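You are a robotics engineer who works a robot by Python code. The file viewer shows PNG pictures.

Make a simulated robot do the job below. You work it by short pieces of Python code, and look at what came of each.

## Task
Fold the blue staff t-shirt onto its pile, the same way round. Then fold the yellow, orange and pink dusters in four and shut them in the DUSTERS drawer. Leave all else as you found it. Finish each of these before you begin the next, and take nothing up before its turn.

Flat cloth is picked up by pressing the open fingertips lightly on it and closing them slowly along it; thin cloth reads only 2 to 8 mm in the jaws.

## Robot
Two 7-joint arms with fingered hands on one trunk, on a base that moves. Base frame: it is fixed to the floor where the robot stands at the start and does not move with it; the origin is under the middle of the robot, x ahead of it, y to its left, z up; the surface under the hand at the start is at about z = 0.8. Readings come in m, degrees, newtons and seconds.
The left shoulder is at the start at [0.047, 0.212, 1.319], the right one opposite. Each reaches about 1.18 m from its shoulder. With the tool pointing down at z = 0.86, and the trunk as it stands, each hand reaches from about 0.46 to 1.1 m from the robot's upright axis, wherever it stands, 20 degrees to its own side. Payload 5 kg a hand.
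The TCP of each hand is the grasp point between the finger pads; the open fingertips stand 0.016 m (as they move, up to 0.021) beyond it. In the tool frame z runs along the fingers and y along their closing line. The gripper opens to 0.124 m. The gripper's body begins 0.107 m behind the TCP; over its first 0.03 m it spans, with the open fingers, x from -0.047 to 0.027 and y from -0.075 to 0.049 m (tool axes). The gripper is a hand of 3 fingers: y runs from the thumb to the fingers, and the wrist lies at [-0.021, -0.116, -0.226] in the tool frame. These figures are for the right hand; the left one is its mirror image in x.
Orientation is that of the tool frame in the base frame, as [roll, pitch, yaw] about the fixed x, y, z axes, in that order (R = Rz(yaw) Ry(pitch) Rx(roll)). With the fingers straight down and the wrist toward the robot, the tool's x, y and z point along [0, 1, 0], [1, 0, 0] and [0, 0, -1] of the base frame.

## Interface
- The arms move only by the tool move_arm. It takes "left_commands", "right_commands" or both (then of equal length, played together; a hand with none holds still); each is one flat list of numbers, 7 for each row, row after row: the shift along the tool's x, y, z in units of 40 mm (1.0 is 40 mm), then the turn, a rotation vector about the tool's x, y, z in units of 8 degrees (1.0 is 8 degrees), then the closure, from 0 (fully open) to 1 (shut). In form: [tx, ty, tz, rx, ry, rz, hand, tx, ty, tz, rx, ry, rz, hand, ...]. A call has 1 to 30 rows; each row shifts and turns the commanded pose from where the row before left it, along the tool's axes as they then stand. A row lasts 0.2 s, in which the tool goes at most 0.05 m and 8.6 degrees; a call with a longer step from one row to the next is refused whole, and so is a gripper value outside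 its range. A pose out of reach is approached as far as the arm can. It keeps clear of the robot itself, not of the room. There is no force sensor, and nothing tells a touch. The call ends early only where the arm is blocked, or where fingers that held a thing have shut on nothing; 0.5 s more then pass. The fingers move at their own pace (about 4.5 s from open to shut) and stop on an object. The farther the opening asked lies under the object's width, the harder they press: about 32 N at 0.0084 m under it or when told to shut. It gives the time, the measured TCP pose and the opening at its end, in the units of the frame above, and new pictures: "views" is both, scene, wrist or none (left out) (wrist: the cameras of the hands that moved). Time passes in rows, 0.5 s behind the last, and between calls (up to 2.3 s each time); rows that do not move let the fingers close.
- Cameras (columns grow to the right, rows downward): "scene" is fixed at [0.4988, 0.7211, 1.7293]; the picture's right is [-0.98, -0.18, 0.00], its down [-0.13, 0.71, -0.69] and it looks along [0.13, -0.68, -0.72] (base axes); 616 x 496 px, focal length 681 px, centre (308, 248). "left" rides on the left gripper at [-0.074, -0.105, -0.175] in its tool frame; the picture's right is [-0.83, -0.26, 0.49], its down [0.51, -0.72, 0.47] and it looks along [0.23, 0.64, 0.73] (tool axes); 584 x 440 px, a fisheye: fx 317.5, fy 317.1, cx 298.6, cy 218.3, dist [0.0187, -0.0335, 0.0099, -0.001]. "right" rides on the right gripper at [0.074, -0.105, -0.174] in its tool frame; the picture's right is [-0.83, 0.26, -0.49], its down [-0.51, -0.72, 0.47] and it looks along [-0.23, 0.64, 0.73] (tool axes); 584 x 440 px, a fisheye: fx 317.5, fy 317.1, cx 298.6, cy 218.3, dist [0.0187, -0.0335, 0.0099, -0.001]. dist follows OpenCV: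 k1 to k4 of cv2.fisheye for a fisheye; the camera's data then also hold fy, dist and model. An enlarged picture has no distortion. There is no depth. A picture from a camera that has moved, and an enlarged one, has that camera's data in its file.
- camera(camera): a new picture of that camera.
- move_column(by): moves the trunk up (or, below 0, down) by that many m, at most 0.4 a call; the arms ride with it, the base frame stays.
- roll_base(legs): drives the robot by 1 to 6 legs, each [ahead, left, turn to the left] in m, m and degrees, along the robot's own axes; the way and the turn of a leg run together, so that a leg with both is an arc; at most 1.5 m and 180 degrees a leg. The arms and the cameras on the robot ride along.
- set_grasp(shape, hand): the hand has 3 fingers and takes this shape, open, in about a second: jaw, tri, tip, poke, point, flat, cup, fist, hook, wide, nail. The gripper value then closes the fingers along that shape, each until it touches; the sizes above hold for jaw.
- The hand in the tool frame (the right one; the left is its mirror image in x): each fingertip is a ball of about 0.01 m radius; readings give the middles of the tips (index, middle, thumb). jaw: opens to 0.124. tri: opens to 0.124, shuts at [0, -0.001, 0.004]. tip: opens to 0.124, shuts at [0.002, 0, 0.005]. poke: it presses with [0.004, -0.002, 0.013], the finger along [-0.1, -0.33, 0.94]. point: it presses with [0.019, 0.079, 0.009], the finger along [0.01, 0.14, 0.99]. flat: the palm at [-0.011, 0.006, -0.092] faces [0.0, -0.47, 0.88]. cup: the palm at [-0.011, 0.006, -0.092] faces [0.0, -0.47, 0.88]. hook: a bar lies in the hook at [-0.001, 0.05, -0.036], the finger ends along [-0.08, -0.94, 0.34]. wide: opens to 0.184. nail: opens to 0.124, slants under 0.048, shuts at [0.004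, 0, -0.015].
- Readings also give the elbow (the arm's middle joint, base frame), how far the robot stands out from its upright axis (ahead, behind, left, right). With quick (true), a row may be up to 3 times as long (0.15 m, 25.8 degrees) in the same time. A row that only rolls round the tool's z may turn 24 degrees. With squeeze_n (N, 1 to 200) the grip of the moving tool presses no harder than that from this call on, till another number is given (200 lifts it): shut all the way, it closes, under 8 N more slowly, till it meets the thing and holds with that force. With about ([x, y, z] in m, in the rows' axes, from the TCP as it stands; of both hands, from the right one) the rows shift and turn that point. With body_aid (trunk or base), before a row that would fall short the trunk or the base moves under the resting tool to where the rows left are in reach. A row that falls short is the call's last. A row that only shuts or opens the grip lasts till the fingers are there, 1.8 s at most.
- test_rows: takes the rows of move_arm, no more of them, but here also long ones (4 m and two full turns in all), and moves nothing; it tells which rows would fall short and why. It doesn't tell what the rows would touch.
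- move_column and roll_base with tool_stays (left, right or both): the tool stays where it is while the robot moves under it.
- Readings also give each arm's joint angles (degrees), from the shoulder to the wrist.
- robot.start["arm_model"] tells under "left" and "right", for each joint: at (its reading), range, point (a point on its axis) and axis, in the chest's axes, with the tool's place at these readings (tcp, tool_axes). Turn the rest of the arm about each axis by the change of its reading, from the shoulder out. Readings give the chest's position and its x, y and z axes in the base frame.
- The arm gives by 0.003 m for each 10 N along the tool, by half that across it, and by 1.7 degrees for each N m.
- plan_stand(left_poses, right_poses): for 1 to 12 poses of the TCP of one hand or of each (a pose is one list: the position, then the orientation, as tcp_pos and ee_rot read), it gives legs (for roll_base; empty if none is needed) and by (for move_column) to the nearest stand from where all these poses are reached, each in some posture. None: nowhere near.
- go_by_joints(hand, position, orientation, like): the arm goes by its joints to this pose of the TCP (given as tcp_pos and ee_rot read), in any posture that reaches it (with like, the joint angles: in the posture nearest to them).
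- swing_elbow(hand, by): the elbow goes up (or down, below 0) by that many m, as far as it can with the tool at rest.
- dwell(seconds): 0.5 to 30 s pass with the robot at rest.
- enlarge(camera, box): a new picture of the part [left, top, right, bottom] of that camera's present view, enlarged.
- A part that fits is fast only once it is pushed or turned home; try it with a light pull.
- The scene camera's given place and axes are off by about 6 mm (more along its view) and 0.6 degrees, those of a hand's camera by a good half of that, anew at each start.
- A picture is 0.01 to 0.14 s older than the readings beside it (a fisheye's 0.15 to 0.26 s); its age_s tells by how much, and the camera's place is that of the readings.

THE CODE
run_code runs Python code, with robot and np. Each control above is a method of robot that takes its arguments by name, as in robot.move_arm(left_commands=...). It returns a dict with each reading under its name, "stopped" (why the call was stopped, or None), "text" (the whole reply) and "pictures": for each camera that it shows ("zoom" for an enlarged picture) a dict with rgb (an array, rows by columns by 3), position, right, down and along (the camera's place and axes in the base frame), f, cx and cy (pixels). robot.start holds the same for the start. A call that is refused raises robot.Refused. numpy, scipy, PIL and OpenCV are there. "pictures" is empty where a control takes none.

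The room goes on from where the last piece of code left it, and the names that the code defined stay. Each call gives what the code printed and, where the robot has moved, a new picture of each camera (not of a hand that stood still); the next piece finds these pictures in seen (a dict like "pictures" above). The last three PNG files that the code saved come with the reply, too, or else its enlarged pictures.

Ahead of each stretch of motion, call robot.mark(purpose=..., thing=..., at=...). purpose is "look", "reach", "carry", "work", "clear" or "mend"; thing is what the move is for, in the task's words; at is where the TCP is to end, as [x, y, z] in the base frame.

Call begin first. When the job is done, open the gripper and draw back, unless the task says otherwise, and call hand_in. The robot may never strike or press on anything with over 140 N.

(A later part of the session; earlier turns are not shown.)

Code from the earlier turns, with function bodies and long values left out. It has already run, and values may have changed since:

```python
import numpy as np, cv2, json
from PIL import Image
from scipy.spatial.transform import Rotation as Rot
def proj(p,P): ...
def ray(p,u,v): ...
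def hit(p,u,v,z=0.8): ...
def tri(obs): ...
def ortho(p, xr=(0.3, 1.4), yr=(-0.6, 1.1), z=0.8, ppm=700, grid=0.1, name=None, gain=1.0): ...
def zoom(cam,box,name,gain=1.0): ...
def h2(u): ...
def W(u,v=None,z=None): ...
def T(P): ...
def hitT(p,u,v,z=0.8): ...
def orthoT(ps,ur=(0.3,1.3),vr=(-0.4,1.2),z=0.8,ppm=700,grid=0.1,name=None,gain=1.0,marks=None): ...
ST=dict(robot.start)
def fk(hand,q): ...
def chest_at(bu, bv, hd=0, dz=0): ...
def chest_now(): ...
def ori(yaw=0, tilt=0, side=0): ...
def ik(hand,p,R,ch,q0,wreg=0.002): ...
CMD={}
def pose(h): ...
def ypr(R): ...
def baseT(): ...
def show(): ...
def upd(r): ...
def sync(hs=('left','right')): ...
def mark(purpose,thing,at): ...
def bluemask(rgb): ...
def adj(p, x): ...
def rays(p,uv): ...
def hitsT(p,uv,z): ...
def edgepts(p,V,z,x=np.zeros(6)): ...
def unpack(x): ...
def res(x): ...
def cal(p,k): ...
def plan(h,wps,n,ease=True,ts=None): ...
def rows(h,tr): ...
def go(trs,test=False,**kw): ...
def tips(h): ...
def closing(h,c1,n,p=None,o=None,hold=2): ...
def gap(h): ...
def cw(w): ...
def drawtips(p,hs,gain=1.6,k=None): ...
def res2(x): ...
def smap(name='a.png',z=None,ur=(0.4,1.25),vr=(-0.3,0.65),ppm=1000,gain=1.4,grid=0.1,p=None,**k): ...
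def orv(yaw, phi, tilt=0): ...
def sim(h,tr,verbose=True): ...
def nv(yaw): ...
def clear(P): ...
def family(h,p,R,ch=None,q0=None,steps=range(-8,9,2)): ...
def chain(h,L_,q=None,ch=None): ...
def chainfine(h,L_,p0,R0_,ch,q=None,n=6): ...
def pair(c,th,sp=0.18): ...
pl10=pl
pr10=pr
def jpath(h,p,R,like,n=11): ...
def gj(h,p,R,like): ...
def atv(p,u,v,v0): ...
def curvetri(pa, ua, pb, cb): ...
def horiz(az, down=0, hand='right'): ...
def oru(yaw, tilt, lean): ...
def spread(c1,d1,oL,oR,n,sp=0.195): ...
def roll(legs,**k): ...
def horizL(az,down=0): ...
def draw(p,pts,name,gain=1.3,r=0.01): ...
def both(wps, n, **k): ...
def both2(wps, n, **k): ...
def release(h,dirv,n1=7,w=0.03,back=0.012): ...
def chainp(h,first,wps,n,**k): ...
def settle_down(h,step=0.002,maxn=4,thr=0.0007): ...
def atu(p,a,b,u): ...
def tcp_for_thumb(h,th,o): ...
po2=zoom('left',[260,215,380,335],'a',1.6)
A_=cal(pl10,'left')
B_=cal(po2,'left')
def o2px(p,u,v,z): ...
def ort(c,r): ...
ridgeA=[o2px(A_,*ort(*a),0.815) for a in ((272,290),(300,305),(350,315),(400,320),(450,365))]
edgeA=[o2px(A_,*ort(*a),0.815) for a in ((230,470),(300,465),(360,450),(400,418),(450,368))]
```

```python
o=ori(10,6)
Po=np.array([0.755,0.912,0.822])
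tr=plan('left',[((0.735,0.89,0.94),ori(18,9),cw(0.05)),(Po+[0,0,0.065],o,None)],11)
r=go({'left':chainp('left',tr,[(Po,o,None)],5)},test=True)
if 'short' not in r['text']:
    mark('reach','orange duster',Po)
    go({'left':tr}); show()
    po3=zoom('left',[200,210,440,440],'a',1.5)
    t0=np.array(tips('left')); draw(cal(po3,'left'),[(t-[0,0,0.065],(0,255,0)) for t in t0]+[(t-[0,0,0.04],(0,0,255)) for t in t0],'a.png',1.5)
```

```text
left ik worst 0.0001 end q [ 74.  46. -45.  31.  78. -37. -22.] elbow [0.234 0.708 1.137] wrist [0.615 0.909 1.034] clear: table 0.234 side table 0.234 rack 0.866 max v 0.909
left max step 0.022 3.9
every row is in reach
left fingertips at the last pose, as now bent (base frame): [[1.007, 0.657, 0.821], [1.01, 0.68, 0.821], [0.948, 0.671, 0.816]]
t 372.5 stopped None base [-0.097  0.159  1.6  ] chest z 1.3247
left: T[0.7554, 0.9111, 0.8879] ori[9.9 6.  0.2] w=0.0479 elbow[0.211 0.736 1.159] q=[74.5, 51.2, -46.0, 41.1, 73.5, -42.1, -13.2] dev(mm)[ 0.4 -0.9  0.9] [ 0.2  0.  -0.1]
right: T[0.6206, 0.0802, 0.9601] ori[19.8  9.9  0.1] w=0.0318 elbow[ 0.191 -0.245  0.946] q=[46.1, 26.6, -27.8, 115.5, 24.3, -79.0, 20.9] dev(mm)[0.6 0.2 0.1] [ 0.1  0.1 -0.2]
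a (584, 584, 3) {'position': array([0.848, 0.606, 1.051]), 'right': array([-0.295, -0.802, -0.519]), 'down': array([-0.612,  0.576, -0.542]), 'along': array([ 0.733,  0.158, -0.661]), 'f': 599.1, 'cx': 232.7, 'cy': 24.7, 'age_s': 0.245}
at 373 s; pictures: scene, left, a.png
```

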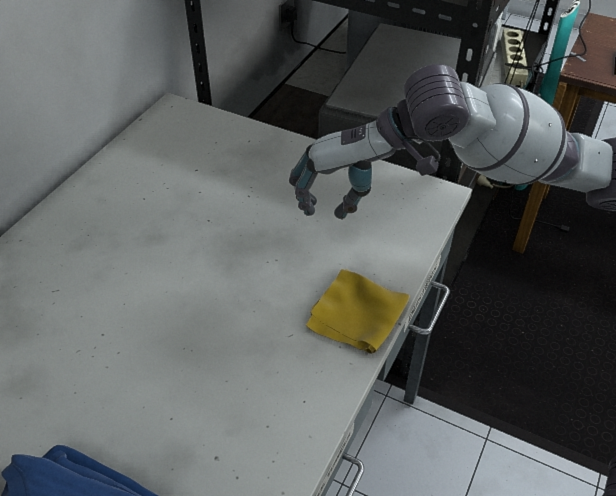

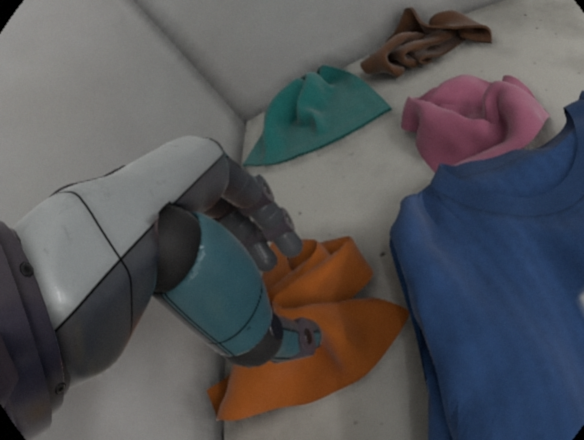

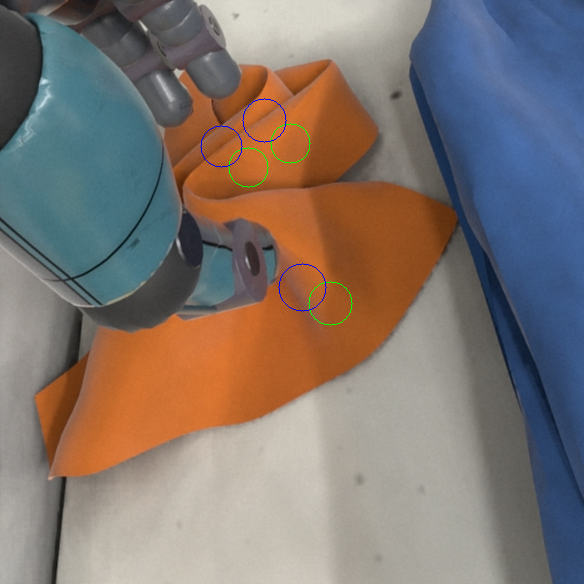

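```python
po4=zoom('left',[305,230,425,350],'a',1.7); C_=cal(po4,'left'); C3=cal(po3,'left')
X,e=tri([(C3,457,213),(A_,*o2px(A_,*ort(452,367),0.815))]); print('corner',T(X),np.round(e,4))
ridgeA=[o2px(A_,*ort(*a),0.815) for a in ((272,290),(285,303),(310,310),(350,314),(385,318),(410,328),(430,345),(452,367))]
ridgeB=[(232,225),(250,248),(290,260),(340,275),(390,293),(430,303),(466,317)]
for b in ((430,197),(400,185),(380,182),(340,183),(300,189),(260,196),(220,199)): print(b,curvetri(C3,b,A_,ridgeA),curvetri(C3,b,B_,ridgeB))
r2B=[(235,210),(300,190),(370,172),(440,157),(510,132)]
for b in ((230,140),(280,105),(330,62)): print('ridge2',curvetri(C3,b,B_,r2B))
```

```text
a (584, 584, 3) {'position': array([0.848, 0.606, 1.051]), 'right': array([-0.295, -0.802, -0.519]), 'down': array([-0.612,  0.576, -0.542]), 'along': array([ 0.733,  0.158, -0.661]), 'f': 1360.2, 'cx': -26.0, 'cy': -50.6, 'age_s': 0.245}
corner [0.746 0.848 0.809] [0.002 0.002]
(430, 197) (array([0.747, 0.854, 0.823]), np.float64(0.0001)) (array([0.736, 0.847, 0.863]), np.float64(0.005))
(400, 185) (array([1.052, 1.01 , 0.19 ]), np.float64(0.0)) (array([0.747, 0.859, 0.846]), np.float64(0.0022))
(380, 182) (array([0.749, 0.867, 0.844]), np.float64(0.0)) (array([0.756, 0.87 , 0.832]), np.float64(0.0008))
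(340, 183) (array([0.737, 0.871, 0.877]), np.float64(0.0)) (array([0.76 , 0.886, 0.832]), np.float64(0.0))
(300, 189) (array([0.724, 0.873, 0.907]), np.float64(0.0)) (array([0.758, 0.9  , 0.841]), np.float64(0.0))
(260, 196) (array([0.713, 0.874, 0.93 ]), np.float64(0.0)) (array([0.764, 0.921, 0.835]), np.float64(0.0))
(220, 199) (array([0.707, 0.875, 0.946]), np.float64(0.0)) (array([0.751, 0.923, 0.867]), np.float64(0.0))
ridge2 (array([0.8  , 0.938, 0.829]), np.float64(0.0))
ridge2 (array([0.802, 0.905, 0.838]), np.float64(0.0))
ridge2 (array([0.814, 0.877, 0.838]), np.float64(0.0))
at 373 s; pictures: a.png
```

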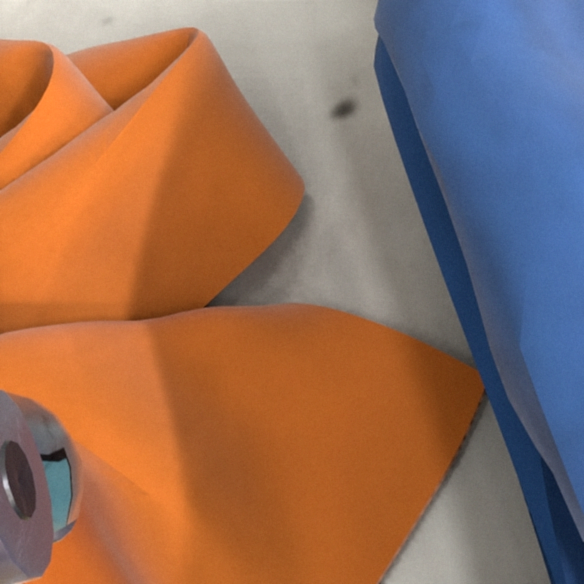

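```python
o=ori(8,2)
Po=np.array([0.756,0.889,0.821])
tr=plan('left',[(Po+[0,0,0.035],o,cw(0.03)),(Po,o,None)],9)
r=go({'left':tr},test=True)
if 'short' not in r['text']:
    mark('reach','orange duster',Po)
    go({'left':tr}); show()
    po5=zoom('left',[230,210,400,380],'a',1.6)
```

```text
left ik worst 0.0002 end q [ 75.  45. -46.  31.  76. -42. -21.] elbow [0.244 0.701 1.141] wrist [0.631 0.893 1.042] clear: table 0.242 side table 0.242 rack 0.865 max v 0.905
left max step 0.01 1.2
every row is in reach
left fingertips at the last pose, as now bent (base frame): [[1.006, 0.633, 0.819], [1.009, 0.657, 0.819], [0.937, 0.651, 0.817]]
t 374.8 stopped None base [-0.097  0.159  1.6  ] chest z 1.3247
left: T[0.7571, 0.8882, 0.8226] ori[ 8.   2.2 -0. ] w=0.0293 elbow[0.243 0.7   1.14 ] q=[74.7, 45.0, -45.1, 31.5, 74.9, -42.1, -20.9] dev(mm)[ 1.1 -0.8  1.6] [ 0.  -0.2 -0. ]
right: T[0.6204, 0.0803, 0.9602] ori[19.8  9.9  0.1] w=0.0318 elbow[ 0.191 -0.245  0.946] q=[46.1, 26.6, -27.8, 115.5, 24.3, -79.0, 20.9] dev(mm)[0.4 0.3 0.2] [ 0.1  0.1 -0.2]
a (584, 584, 3) {'position': array([0.852, 0.587, 0.993]), 'right': array([-0.355, -0.789, -0.501]), 'down': array([-0.627,  0.599, -0.498]), 'along': array([ 0.693,  0.138, -0.708]), 'f': 961.8, 'cx': 232.7, 'cy': 26.0, 'age_s': 0.24}
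at 375 s; pictures: scene, left, a.png
```

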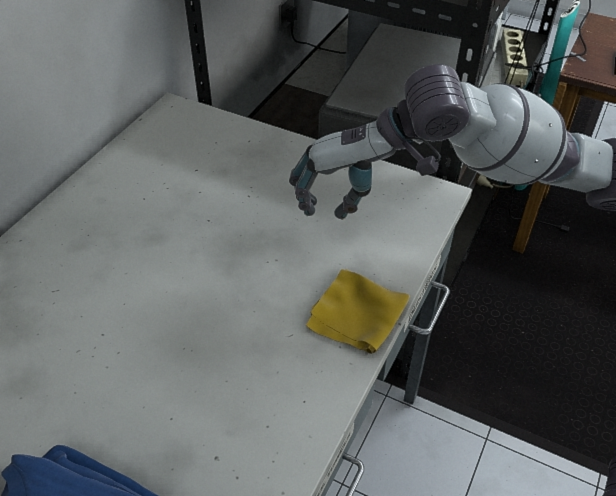

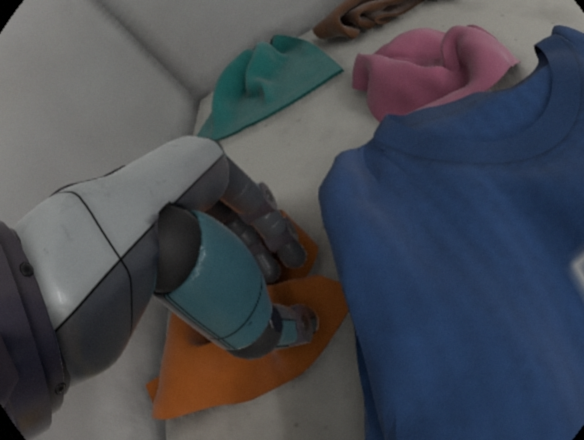

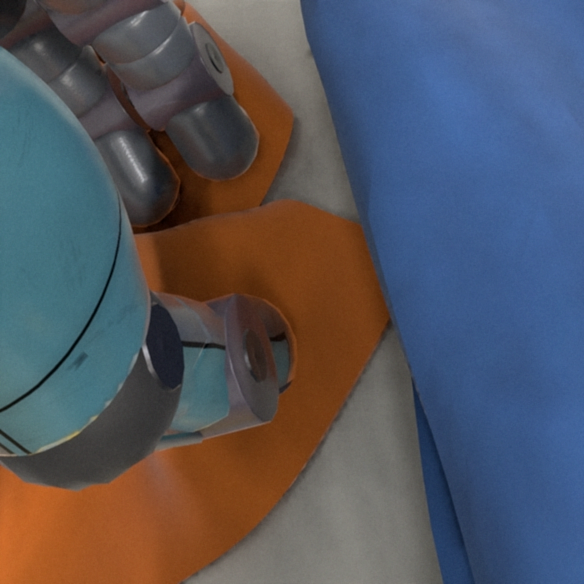

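```python
a=plan('left',[(Po-[0,0,0.0035],None,None)],2)
sv=CMD['left']; CMD['left']=list(a[-1]); b=closing('left',1.0,10,hold=3); CMD['left']=sv
go({'left':a+b}); show(); print(gap('left'),ST['left_fingertips'])
po5=zoom('left',[230,210,400,380],'a',1.6)
mark('carry','orange duster',(0.75,0.9,0.9))
go({'left':plan('left',[((0.752,0.90,0.90),ori(8,6),None)],9)}); show(); print(gap('left'))
po6=zoom('left',[180,210,430,440],'b',1.6)
```

```text
t 378.8 stopped None base [-0.097  0.159  1.6  ] chest z 1.3247
left: T[0.7566, 0.8887, 0.8185] ori[8.  2.2 0.1] w=0.0016 elbow[0.245 0.699 1.138] q=[74.7, 44.7, -44.9, 30.8, 75.1, -41.8, -21.6] dev(mm)[ 0.6 -0.3  1. ] [ 0.1 -0.2 -0. ]
right: T[0.6203, 0.0803, 0.9602] ori[19.8  9.9  0.1] w=0.0318 elbow[ 0.191 -0.245  0.946] q=[46.1, 26.6, -27.8, 115.5, 24.3, -79.0, 20.9] dev(mm)[0.3 0.3 0.2] [ 0.1  0.1 -0.2]
[0.018 0.02 ] [[-0.008, 0.0104, 0.0052], [0.0161, 0.0046, 0.0016], [-0.0012, -0.0061, 0.0004]]
a (584, 584, 3) {'position': array([0.851, 0.588, 0.989]), 'right': array([-0.355, -0.788, -0.502]), 'down': array([-0.627,  0.599, -0.497]), 'along': array([ 0.693,  0.138, -0.708]), 'f': 961.8, 'cx': 232.7, 'cy': 26.0, 'age_s': 0.247}
t 381.1 stopped None base [-0.097  0.159  1.6  ] chest z 1.3244
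left: T[0.7521, 0.8998, 0.9015] ori[8.  6.  0.2] w=0.0 elbow[0.2   0.746 1.162] q=[74.1, 53.0, -46.7, 45.3, 74.0, -43.2, -12.2] dev(mm)[ 0.1 -0.2  1.5] [ 0.2  0.  -0. ]
right: T[0.6204, 0.0801, 0.96] ori[19.8  9.9  0.1] w=0.0318 elbow[ 0.191 -0.245  0.946] q=[46.1, 26.6, -27.8, 115.5, 24.4, -79.1, 20.9] dev(mm)[0.4 0.1 0. ] [ 0.1  0.1 -0.2]
[0.018 0.02 ]
b (584, 584, 3) {'position': array([0.839, 0.601, 1.065]), 'right': array([-0.321, -0.793, -0.518]), 'down': array([-0.593,  0.595, -0.542]), 'along': array([ 0.738,  0.134, -0.661]), 'f': 575.4, 'cx': 274.6, 'cy': 38.6, 'age_s': 0.241}
at 382 s; pictures: scene, left, a.png, b.png
```

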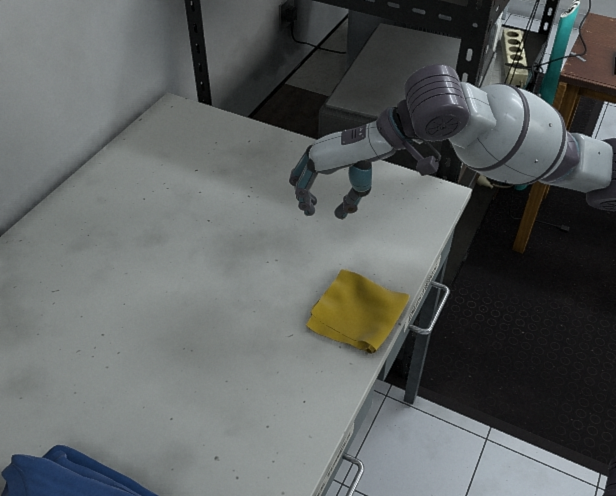

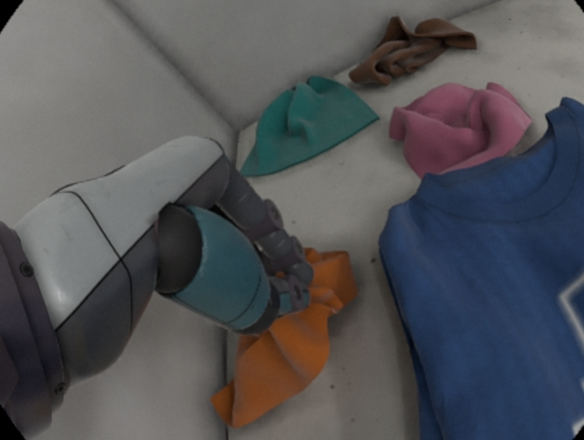

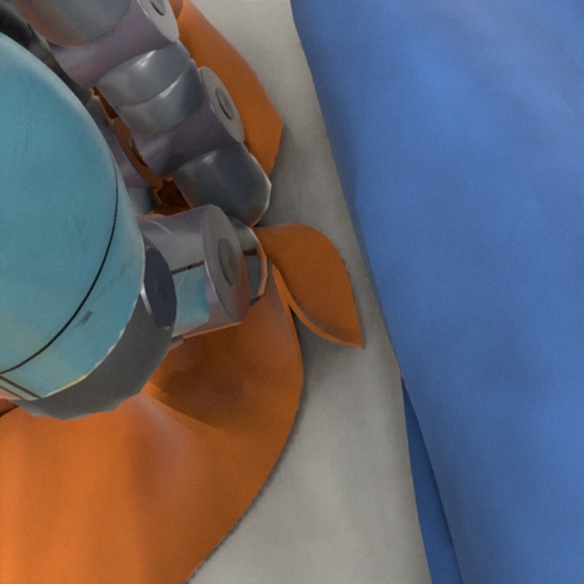

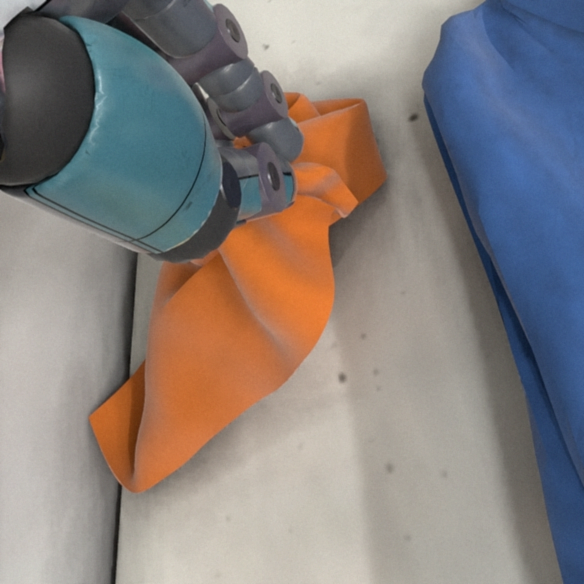

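```python
oH=ori(-10,35)
tl=plan('left',[((0.73,0.90,1.08),ori(5,15),None),((0.70,0.84,1.24),ori(0,28),None),((0.68,0.55,1.265),ori(-5,33),None),((0.68,0.28,1.25),oH,None)],30)
tr=chainp('right',[tuple(CMD['right'])]*10,[((0.55,0.12,1.03),horiz(35,0),cw(0.03))],20)
r=go({'left':tl,'right':tr},test=True)
o_=sim('right',tr,verbose=False); print([np.round(clear(P)[0],2) for P in o_[::3]])
```

```text
left ik worst 0.0 end q [ 81.  42. -48. 120.  25. -72.  50.] elbow [0.273 0.683 1.162] wrist [0.463 0.34  1.368] clear: table 0.327 side table 0.327 rack 0.645 max v 0.907
right ik worst 0.0 end q [  5. -20.  -6. 126. -13. -22.  81.] elbow [-0.123  0.113  0.875] wrist [0.299 0.086 1.009] clear: table 0.252 side table 0.473 rack 0.238 max v 0.113
left max step 0.045 3.0
right max step 0.007 6.8
every row is in reach
left fingertips at the last pose, as now bent (base frame): [[0.736, 0.068, 1.252], [0.742, 0.092, 1.251], [0.727, 0.081, 1.245]]
right fingertips at the last pose, as now bent (base frame): [[0.575, -0.058, 1.037], [0.576, -0.058, 1.014], [0.557, -0.01, 1.029]]
[np.float64(0.24), np.float64(0.24), np.float64(0.24), np.float64(0.24), np.float64(0.25), np.float64(0.27), np.float64(0.3), np.float64(0.33), np.float64(0.38), np.float64(0.41)]
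at 382 s; pictures: scene
```

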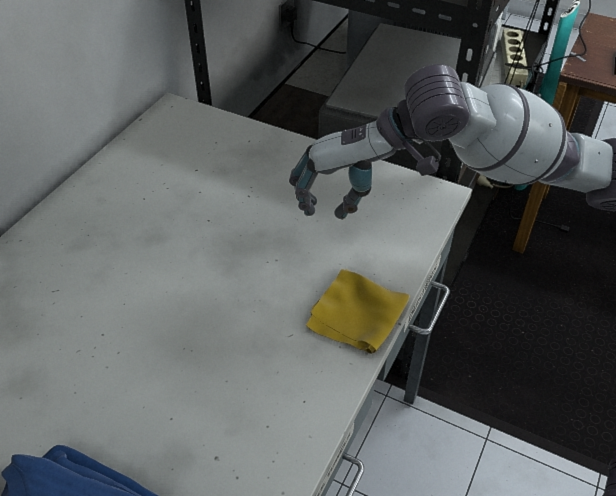

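```python
mark('carry','orange duster',(0.68,0.28,1.25))
go({'left':tl,'right':tr}); show(); print(gap('left'))
upd(robot.dwell(seconds=1.5))
ps=zoom('scene',[120,130,380,400],'a',1.4); pr=zoom('right',[0,60,330,440],'b',1.3)
```

```text
t 389.6 stopped None base [-0.097  0.159  1.6  ] chest z 1.3247
left: T[0.6805, 0.2789, 1.2511] ori[-9.9 34.8  0.2] w=0.0 elbow[0.275 0.681 1.163] q=[80.6, 41.9, -48.3, 120.0, 24.9, -72.1, 50.3] dev(mm)[ 0.5 -1.1  1.1] [0.2 0.2 0.2]
right: T[0.5505, 0.1196, 1.0297] ori[-54.9   0.2  90. ] w=0.0318 elbow[-0.045 -0.143  0.847] q=[14.3, 12.8, -26.7, 126.1, -49.1, -43.4, 140.7] dev(mm)[ 0.5 -0.4 -0.3] [-0.2 -0.1  0.1]
[0.016 0.02 ]
a (496, 616, 3) {'position': array([0.499, 0.721, 1.729]), 'right': array([-0.983, -0.185,  0.   ]), 'down': array([-0.133,  0.709, -0.692]), 'along': array([ 0.128, -0.68 , -0.722]), 'f': 1251.7, 'cx': 414.5, 'cy': 216.8, 'age_s': 0.017}
b (584, 584, 3) {'position': array([0.363, 0.005, 1.102]), 'right': array([-0.379, -0.413, -0.828]), 'down': array([ 0.208,  0.834, -0.511]), 'along': array([ 0.902, -0.365, -0.23 ]), 'f': 193.9, 'cx': 415.7, 'cy': 167.9, 'age_s': 0.236}
at 392 s; pictures: scene, right, left, a.png, b.png
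```

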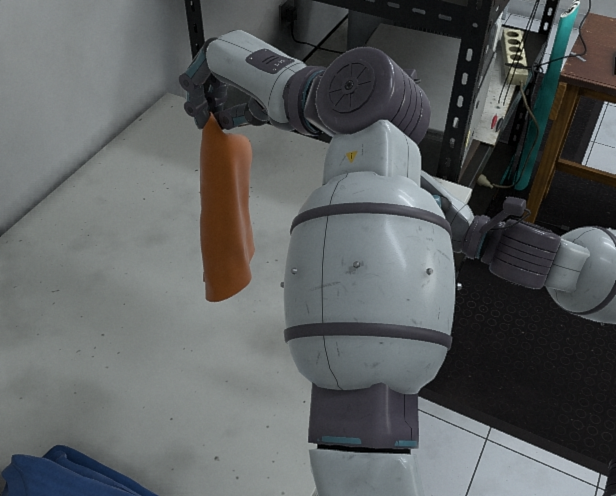

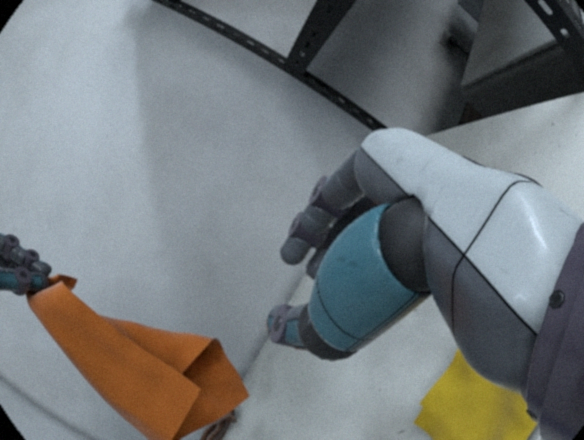

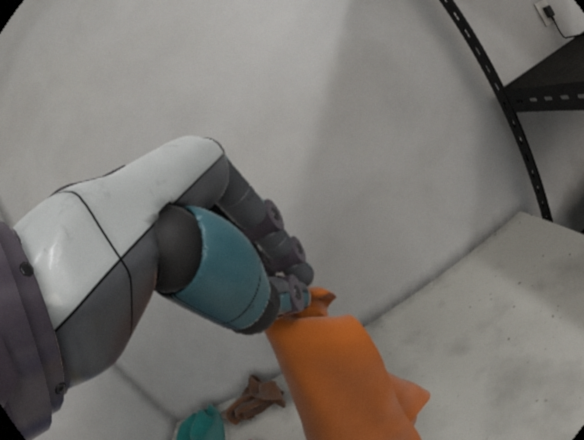

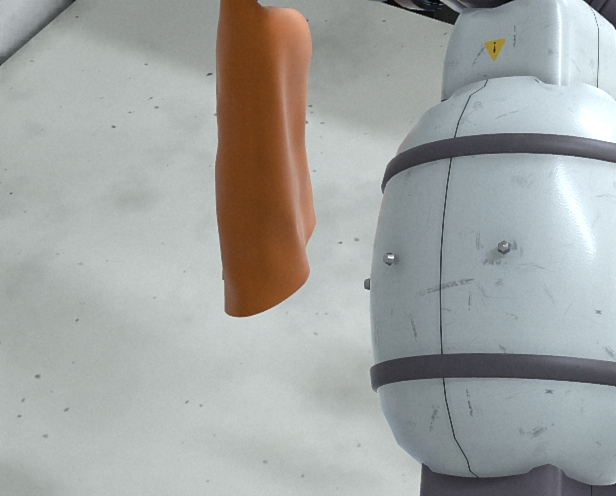

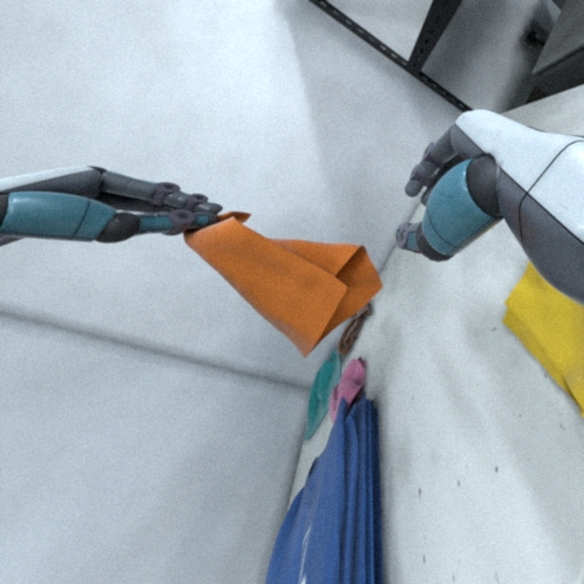

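```python
def upright(p,tgt,half,name,gain=1.3,size=640):
    o=np.array(p['position']); a=W(tgt)-o; d=np.linalg.norm(a); a/=d
    r=np.cross(a,[0,0,1.]); r/=np.linalg.norm(r); dn=np.cross(a,r); f=size/2/(half/d)
    X,Y=np.meshgrid(np.arange(size)-size/2,np.arange(size)-size/2)
    P=o+a+(X[...,None]*r+Y[...,None]*dn)/f
    uv=proj(p,P).astype(np.float32); im=cv2.remap(p['rgb'],uv[...,0],uv[...,1],cv2.INTER_CUBIC)
    q=dict(position=o,right=r,down=dn,along=a,f=f,cx=size/2,cy=size/2,rgb=im)
    Image.fromarray(np.clip(im*float(gain),0,255).astype(np.uint8)).save(name+'.png'); return q
def boxfor(cam,tgt,half):
    p=cal(robot.camera(camera=cam)['pictures'][cam],cam); o=np.array(p['position']); a=W(tgt)-o; a/=np.linalg.norm(a)
    r=np.cross(a,[0,0,1.]); r/=np.linalg.norm(r); dn=np.cross(a,r)
    uv=np.array([proj(p,W(tgt)+half*(i*r+j*dn)) for i,j in((1,0),(-1,0),(0,1),(0,-1),(.7,.7),(-.7,.7),(.7,-.7),(-.7,-.7))]); H,Wd=p['rgb'].shape[:2]
    uv=uv[uv[:,0]>-9e3]
    return [int(max(0,uv[:,0].min())),int(max(0,uv[:,1].min())),int(min(Wd,uv[:,0].max())),int(min(H,uv[:,1].max()))]
def look(cam,tgt,half,name,gain=1.3):
    p=robot.enlarge(camera=cam,box=boxfor(cam,tgt,half))['pictures']['zoom']
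    return upright(cal(p,cam),tgt,half,name,gain)
tg=(0.68,0.27,1.11)
qr=look('right',tg,0.18,'a',1.4); qs=look('scene',tg,0.16,'b',1.5); ql=look('left',(0.68,0.26,1.14),0.13,'c',1.4)
```

```text
at 393 s; pictures: a.png, b.png, c.png
```

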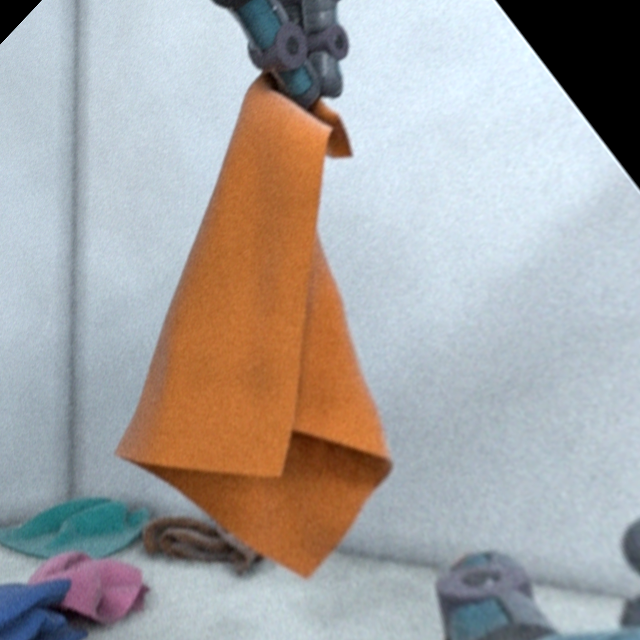

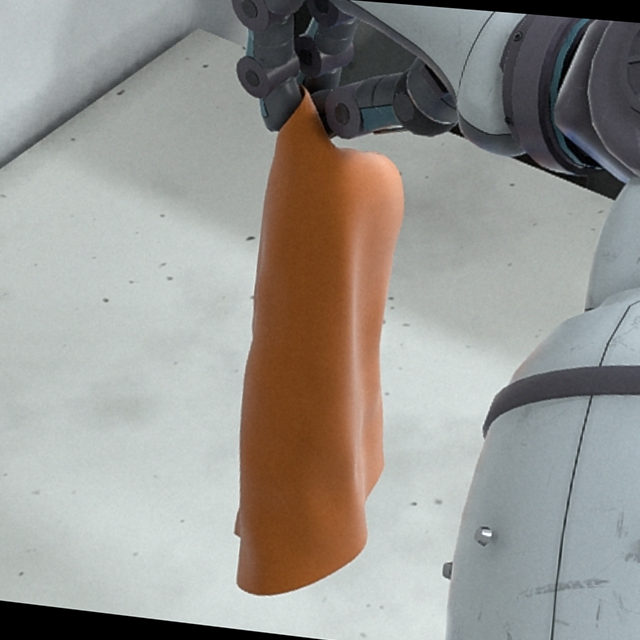

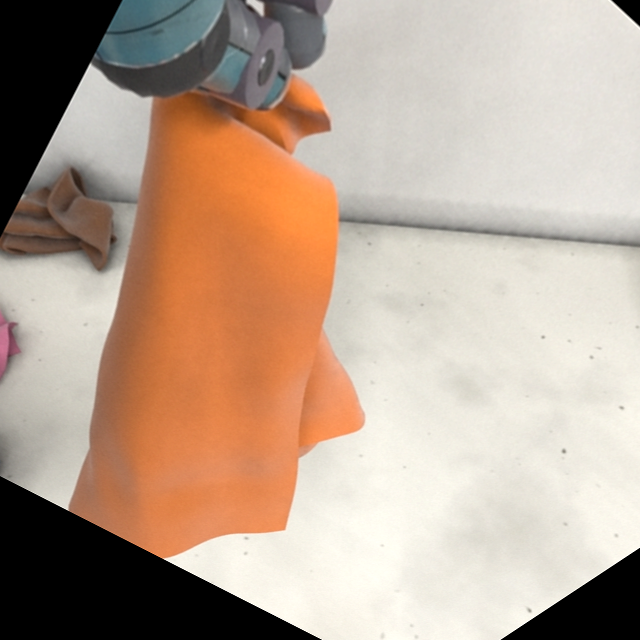

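```python
X,e=tri([(qr,283,477),(ql,286,529)]); print('B',T(X),np.round(e,4))
X,e=tri([(qr,352,155),(ql,330,130)]); print('A tip',T(X),np.round(e,4))
X,e=tri([(qr,391,463),(ql,364,422)]); print('right lobe',T(X),np.round(e,4))
sideL=[(286,529),(296,480),(301,420),(315,350),(330,290),(338,220),(332,180)]
for uv in ((291,435),(299,390),(307,300),(316,230),(330,135)): print('side',curvetri(qr,uv,ql,sideL))
lowR=[(283,477),(240,474),(200,471),(150,464),(118,455)]
for uv in ((255,532),(225,538),(195,549),(168,557)): print('low',curvetri(ql,uv,qr,lowR))
lowS=[(383,470),(367,497),(366,535),(340,570),(290,590),(245,592),(238,560)]
for uv in ((240,474),(200,471),(150,464),(118,455)): print('lowS',curvetri(qr,uv,qs,lowS))
```

```text
B [0.646 0.273 1.029] [0.001 0.001]
A tip [0.707 0.261 1.21 ] [0.001 0.001]
right lobe [0.717 0.241 1.026] [0.001 0.001]
side (array([0.645, 0.269, 1.05 ]), np.float64(0.0))
side (array([0.648, 0.266, 1.073]), np.float64(0.0))
side (array([0.65 , 0.263, 1.12 ]), np.float64(0.0))
side (array([0.651, 0.257, 1.156]), np.float64(0.0001))
side (array([0.654, 0.251, 1.205]), np.float64(0.0001))
low (array([0.643, 0.287, 1.028]), np.float64(0.0001))
low (array([0.637, 0.3  , 1.029]), np.float64(0.0001))
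low (array([0.629, 0.313, 1.031]), np.float64(0.0001))
low (array([0.622, 0.324, 1.033]), np.float64(0.0001))
lowS (array([0.634, 0.293, 1.03 ]), np.float64(0.0001))
lowS (array([0.623, 0.31 , 1.032]), np.float64(0.0002))
lowS (array([0.616, 0.336, 1.035]), np.float64(0.0001))
lowS (array([0.627, 0.369, 1.035]), np.float64(0.0))
at 393 s; pictures: none, as the robot has not moved
```

```python
Rz=lambda a: Rot.from_euler('z',a,degrees=True).as_matrix()
tl=plan('left',[(None,Rz(-50)@CMD['left'][1],None)],14)
tr=plan('right',[((0.592,0.20,1.045),horiz(42,-8),cw(0.032))],14)
r=go({'left':tl,'right':tr},test=True)
if 'short' not in r['text']:
    mark('reach','orange duster',(0.66,0.32,1.05))
    go({'left':tl+[tl[-1]]*6,'right':tr}); show(); print(gap('left'))
    tg=(0.665,0.29,1.08)
    qr=look('right',tg,0.11,'a',1.4); qs=look('scene',tg,0.13,'b',1.5); ql=look('left',(0.67,0.28,1.1),0.12,'c',1.4)
```

```text
left ik worst 0.0 end q [ 83.  48. -48.  99. 102. -47. -26.] elbow [0.252 0.717 1.194] wrist [0.586 0.485 1.368] clear: table 0.401 side table 0.363 rack 0.653 max v 0.734
right ik worst 0.0001 end q [ 20.   6. -29. 117. -55. -33. 148.] elbow [ 0.001 -0.088  0.842] wrist [0.351 0.139 0.992] clear: table 0.212 side table 0.481 rack 0.429 max v 0.139
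left max step 0.0 4.6
right max step 0.008 1.0
every row is in reach
left fingertips at the last pose, as now bent (base frame): [[0.725, 0.07, 1.251], [0.747, 0.079, 1.251], [0.729, 0.084, 1.245]]
right fingertips at the last pose, as now bent (base frame): [[0.639, 0.008, 1.053], [0.642, 0.01, 1.03], [0.616, 0.054, 1.045]]
t 397.5 stopped None base [-0.097  0.159  1.6  ] chest z 1.3244
left: T[0.6798, 0.279, 1.2513] ori[-60.   35.   -0.2] w=0.0 elbow[0.254 0.715 1.19 ] q=[83.1, 47.3, -46.7, 98.7, 102.0, -47.6, -25.4] dev(mm)[-0.2 -1.   1.3] [-0.1  0.2 -0.1]
right: T[0.5923, 0.2004, 1.0445] ori[-47.9   0.2  97.9] w=0.0332 elbow[ 0.001 -0.088  0.841] q=[20.3, 6.5, -28.8, 116.5, -54.6, -32.8, 148.3] dev(mm)[ 0.3  0.4 -0.5] [-0.2 -0.   0.1]
[0.014 0.02 ]
at 399 s; pictures: scene, right, left, a.png, b.png, c.png
```

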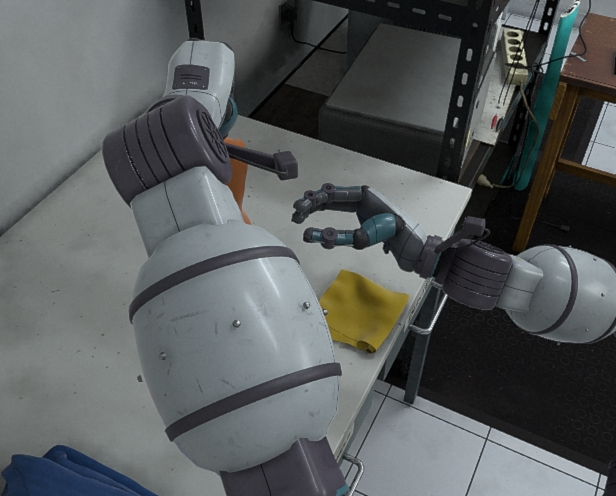

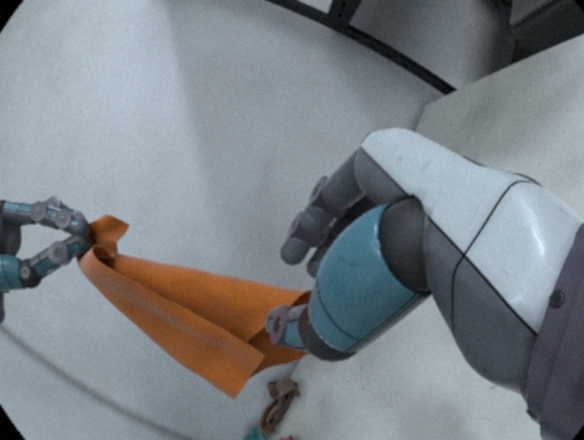

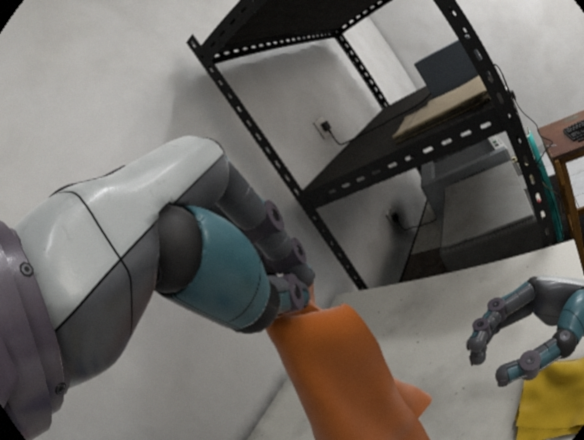

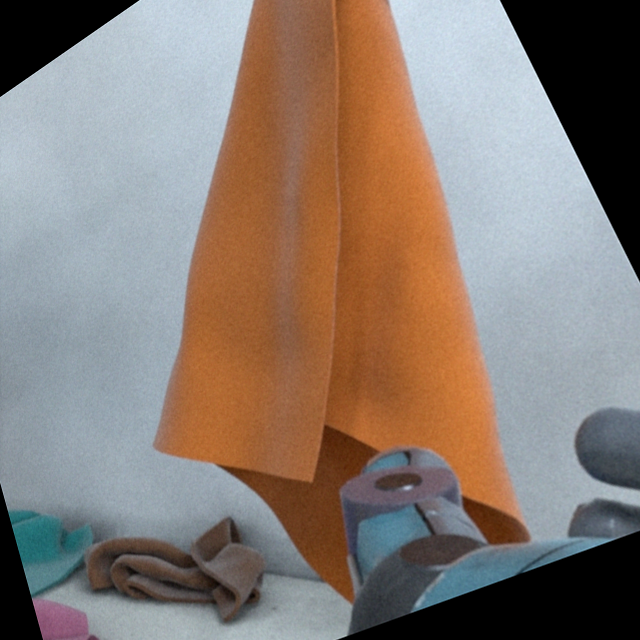

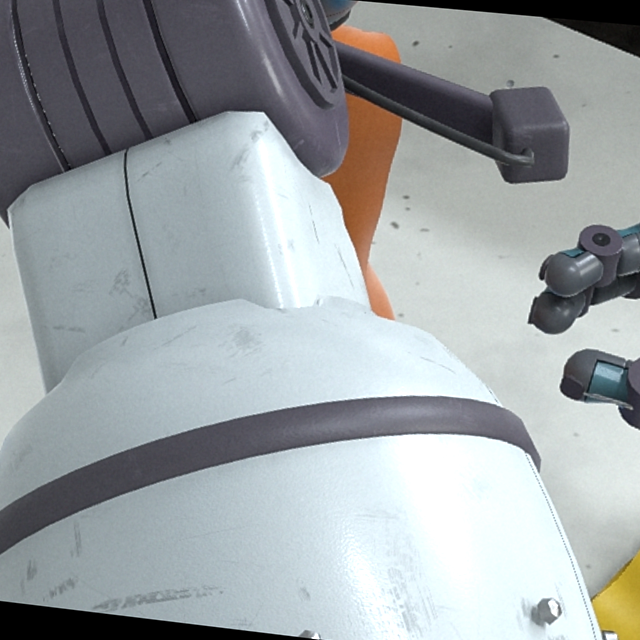

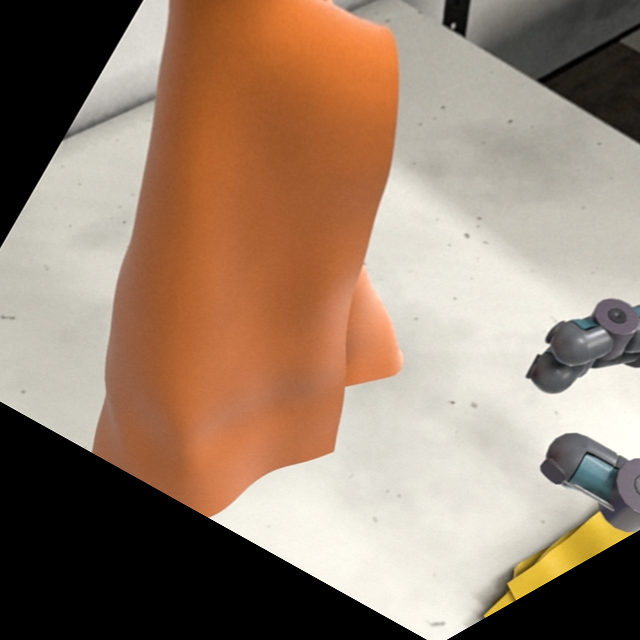

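```python
X,e=tri([(qr,313,481),(ql,333,451)]); print('B',T(X),np.round(e,4))
sideL=[(333,451),(339,410),(346,380),(349,320),(360,270),(385,190)]
for uv in ((323,430),(331,370),(337,280)): print('side',curvetri(qr,uv,ql,sideL))
lowR=[(313,481),(270,473),(220,464),(180,457),(155,448)]
for uv in ((300,461),(270,473),(240,495),(212,516)): print('low',curvetri(ql,uv,qr,lowR))
cR=[(328,425),(370,443),(420,470),(470,497),(525,530)]
for uv in ((350,386),(375,380),(400,372)): print('flap C low',curvetri(ql,uv,qr,cR))
for t in tips('right'): print(t.round(3),proj(ql,W(t)).round(),proj(qr,W(t)).round())
```

```text
B [0.655 0.286 1.028] [0.002 0.002]
side (array([0.655, 0.284, 1.044]), np.float64(0.0001))
side (array([0.655, 0.281, 1.064]), np.float64(0.0001))
side (array([0.655, 0.279, 1.094]), np.float64(0.0001))
low (array([0.662, 0.298, 1.025]), np.float64(0.0001))
low (array([0.665, 0.311, 1.025]), np.float64(0.0))
low (array([0.664, 0.327, 1.027]), np.float64(0.0001))
low (array([0.663, 0.342, 1.028]), np.float64(0.0))
flap C low (array([0.677, 0.257, 1.029]), np.float64(0.0))
flap C low (array([0.674, 0.243, 1.024]), np.float64(0.0001))
flap C low (array([0.674, 0.227, 1.016]), np.float64(0.0001))
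[0.611 0.184 1.053] [579. 364.] [615. 445.]
[0.615 0.185 1.03 ] [559. 389.] [615. 536.]
[0.577 0.222 1.045] [579. 478.] [416. 492.]
at 399 s; pictures: none, as the robot has not moved
```

```python
dx,dy=6,19
X,e=tri([(qr,313,481),(ql,333+dx,451+dy)]); print('B',T(X),np.round(e,4))
for uv in ((300,461),(270,473),(240,495),(212,516)): print('low',curvetri(ql,(uv[0]+dx,uv[1]+dy),qr,lowR))
for uv in ((350,386),(375,380),(400,372)): print('flap C low',curvetri(ql,(uv[0]+dx,uv[1]+dy),qr,cR))
print(T(np.array(qr['position'])),T(np.array(ql['position'])))
```

```text
B [0.649 0.286 1.027] [0.002 0.002]
low (array([0.652, 0.302, 1.028]), np.float64(0.0))
low (array([0.655, 0.315, 1.028]), np.float64(0.0001))
low (array([0.654, 0.331, 1.03 ]), np.float64(0.0001))
low (array([0.653, 0.346, 1.032]), np.float64(0.0))
flap C low (array([0.663, 0.265, 1.037]), np.float64(0.0))
flap C low (array([0.661, 0.253, 1.032]), np.float64(0.0001))
flap C low (array([0.659, 0.238, 1.027]), np.float64(0.0))
[0.387 0.153 1.09 ] [0.519 0.402 1.335]
at 399 s; pictures: none, as the robot has not moved
```

```python
o=horiz(42,-8)
def tcp_for_fingers(h,f,o):
    t=np.array(ST[h+'_fingertips']); m_=(t[0]+t[1])/2; m_[0]=0; return np.array(f)-o@m_
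P1=tcp_for_fingers('right',(0.657,0.266,1.047),o); print(P1)
tr=plan('right',[(tcp_for_fingers('right',(0.640,0.24,1.047),o),o,None),(P1,o,None)],9)
r=go({'right':tr},test=True)
if 'short' not in r['text']:
    go({'right':tr}); show(); print(gap('left'))
    tg=(0.655,0.285,1.055)
    qr=look('right',tg,0.07,'a',1.5); ql=look('left',(0.655,0.28,1.06),0.07,'c',1.4)
```

```text
[0.637 0.282 1.046]
right ik worst 0.0002 end q [ 26.  -2. -31. 106. -61. -33. 150.] elbow [ 0.047 -0.011  0.848] wrist [0.396 0.221 0.994] clear: table 0.196 side table 0.408 rack 0.45 max v 0.221
right max step 0.013 0.0
every row is in reach
right fingertips at the last pose, as now bent (base frame): [[0.704, 0.075, 1.054], [0.708, 0.076, 1.032], [0.681, 0.122, 1.046]]
t 401.3 stopped None base [-0.097  0.159  1.6  ] chest z 1.3245
left: T[0.68, 0.2789, 1.2514] ori[-60.   35.   -0.2] w=0.0 elbow[0.254 0.715 1.19 ] q=[83.1, 47.3, -46.7, 98.7, 102.0, -47.6, -25.4] dev(mm)[-0.  -1.1  1.4] [-0.1  0.2 -0.1]
right: T[0.6376, 0.2822, 1.0456] ori[-47.9   0.2  98. ] w=0.0332 elbow[ 0.054 -0.021  0.849] q=[27.0, -1.1, -32.3, 106.2, -61.0, -34.0, 151.1] dev(mm)[ 0.8  0.1 -0.8] [-0.1 -0.1  0.1]
[0.014 0.02 ]
at 402 s; pictures: scene, right, a.png, c.png
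```

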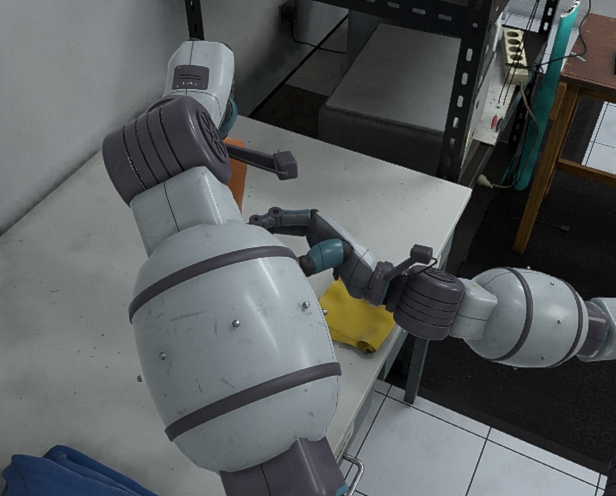

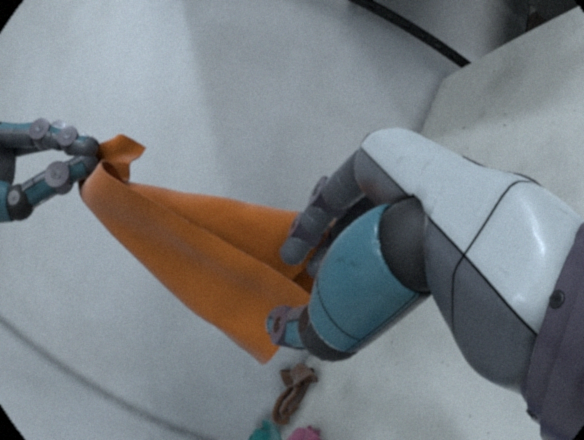

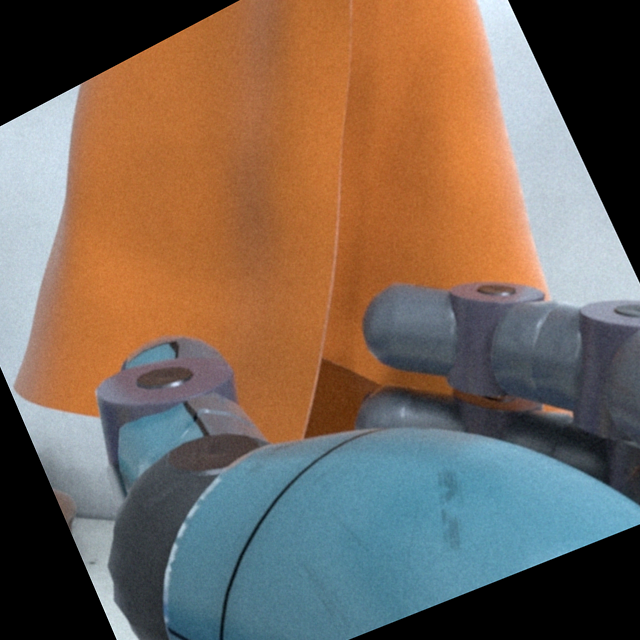

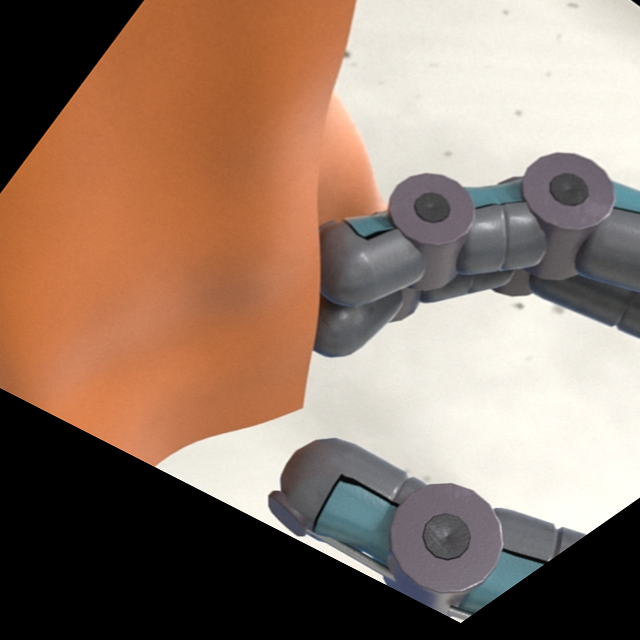

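```python
P2=tcp_for_fingers('right',(0.665,0.303,1.047),o)
tr=plan('right',[(tcp_for_fingers('right',(0.662,0.28,1.047),o),o,None),(P2,o,None)],7)
r=go({'right':tr},test=True)
if 'short' not in r['text']:
    go({'right':tr}); show(); print(gap('left'))
    tg=(0.655,0.30,1.055)
    qr=look('right',tg,0.07,'a',1.5); ql=look('left',(0.655,0.29,1.06),0.07,'c',1.4)
```

```text
right ik worst 0.0001 end q [ 28.  -5. -33. 102. -65. -34. 153.] elbow [0.063 0.011 0.854] wrist [0.404 0.258 0.994] clear: table 0.193 side table 0.376 rack 0.484 max v 0.258
right max step 0.007 0.0
every row is in reach
right fingertips at the last pose, as now bent (base frame): [[0.722, 0.108, 1.054], [0.726, 0.109, 1.031], [0.699, 0.155, 1.046]]
t 404.2 stopped None base [-0.097  0.159  1.6  ] chest z 1.3249
left: T[0.6804, 0.2789, 1.2514] ori[-60.   35.   -0.2] w=0.0 elbow[0.254 0.715 1.191] q=[83.0, 47.3, -46.7, 98.6, 102.0, -47.5, -25.5] dev(mm)[ 0.4 -1.1  1.4] [-0.1  0.2 -0.1]
right: T[0.6455, 0.3191, 1.046] ori[-47.9   0.2  98. ] w=0.0332 elbow[ 0.086 -0.019  0.857] q=[31.1, -0.9, -37.5, 102.3, -64.0, -38.8, 156.4] dev(mm)[ 0.6 -0.  -0.4] [-0.1 -0.1  0.1]
[0.014 0.02 ]
at 405 s; pictures: scene, right, a.png, c.png
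```

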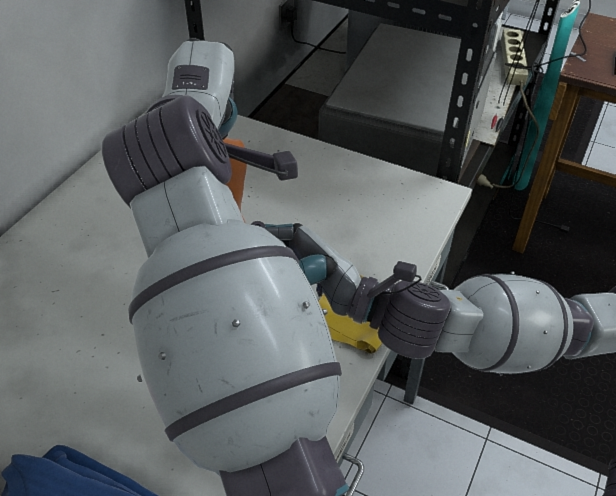

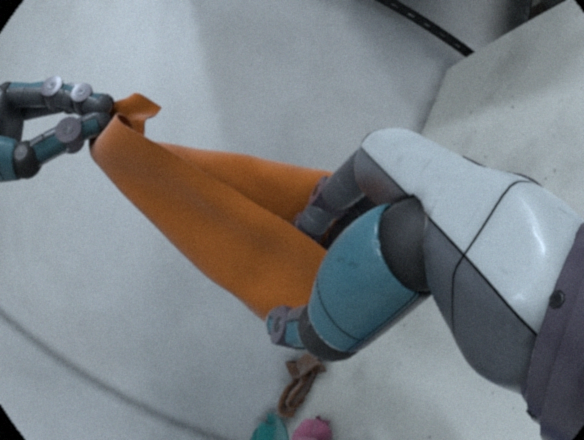

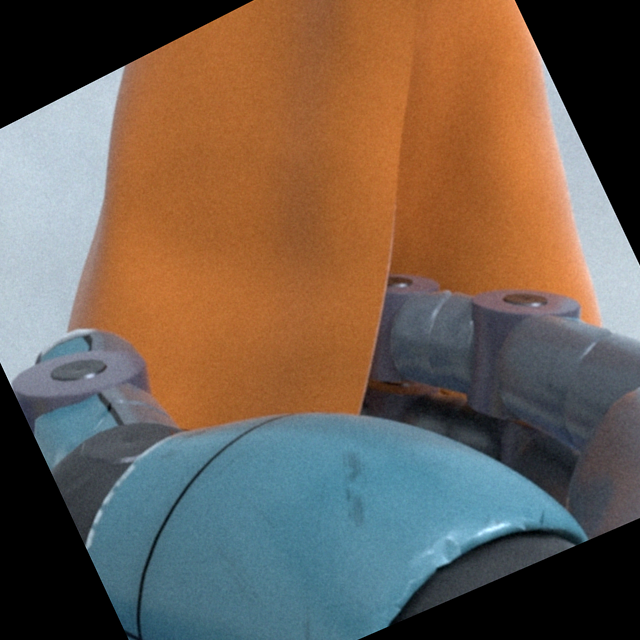

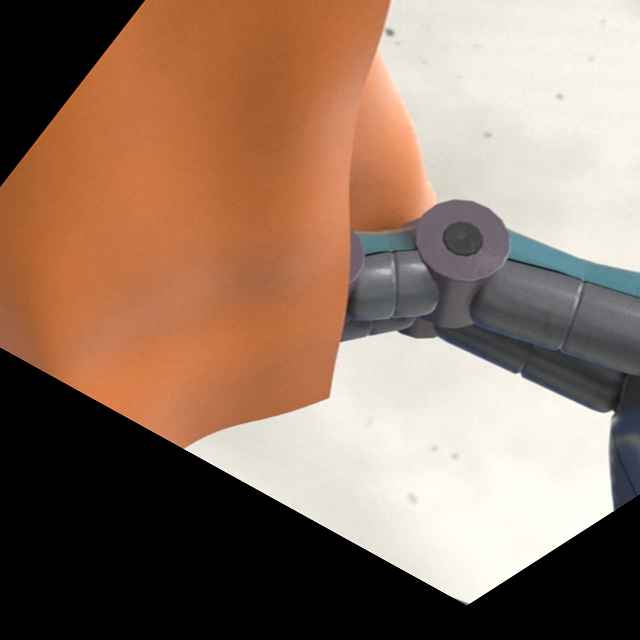

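```python
P3=CMD['right'][0]+o[:,1]*0.017
mark('reach','orange duster',P3)
go({'right':closing('right',1.0,8,p=P3,hold=3)}); show(); print(gap('left'),gap('right'))
tg=(0.655,0.30,1.055)
qr=look('right',tg,0.07,'a',1.5); ql=look('left',(0.655,0.29,1.06),0.07,'c',1.4)
```

```text
t 407.4 stopped None base [-0.097  0.159  1.6  ] chest z 1.3248
left: T[0.6803, 0.279, 1.2509] ori[-60.   35.   -0.2] w=0.0 elbow[0.254 0.715 1.19 ] q=[83.0, 47.3, -46.7, 98.6, 102.0, -47.5, -25.5] dev(mm)[ 0.3 -1.   0.9] [-0.1  0.2 -0.1]
right: T[0.6566, 0.3074, 1.0457] ori[-47.8   0.2  97.9] w=0.0014 elbow[ 0.092 -0.026  0.859] q=[31.7, -0.2, -36.3, 101.9, -62.7, -37.8, 156.2] dev(mm)[ 0.4  0.9 -0.7] [-0.2 -0.1  0.2]
[0.014 0.02 ] [0.018 0.018]
at 409 s; pictures: scene, right, a.png, c.png
```

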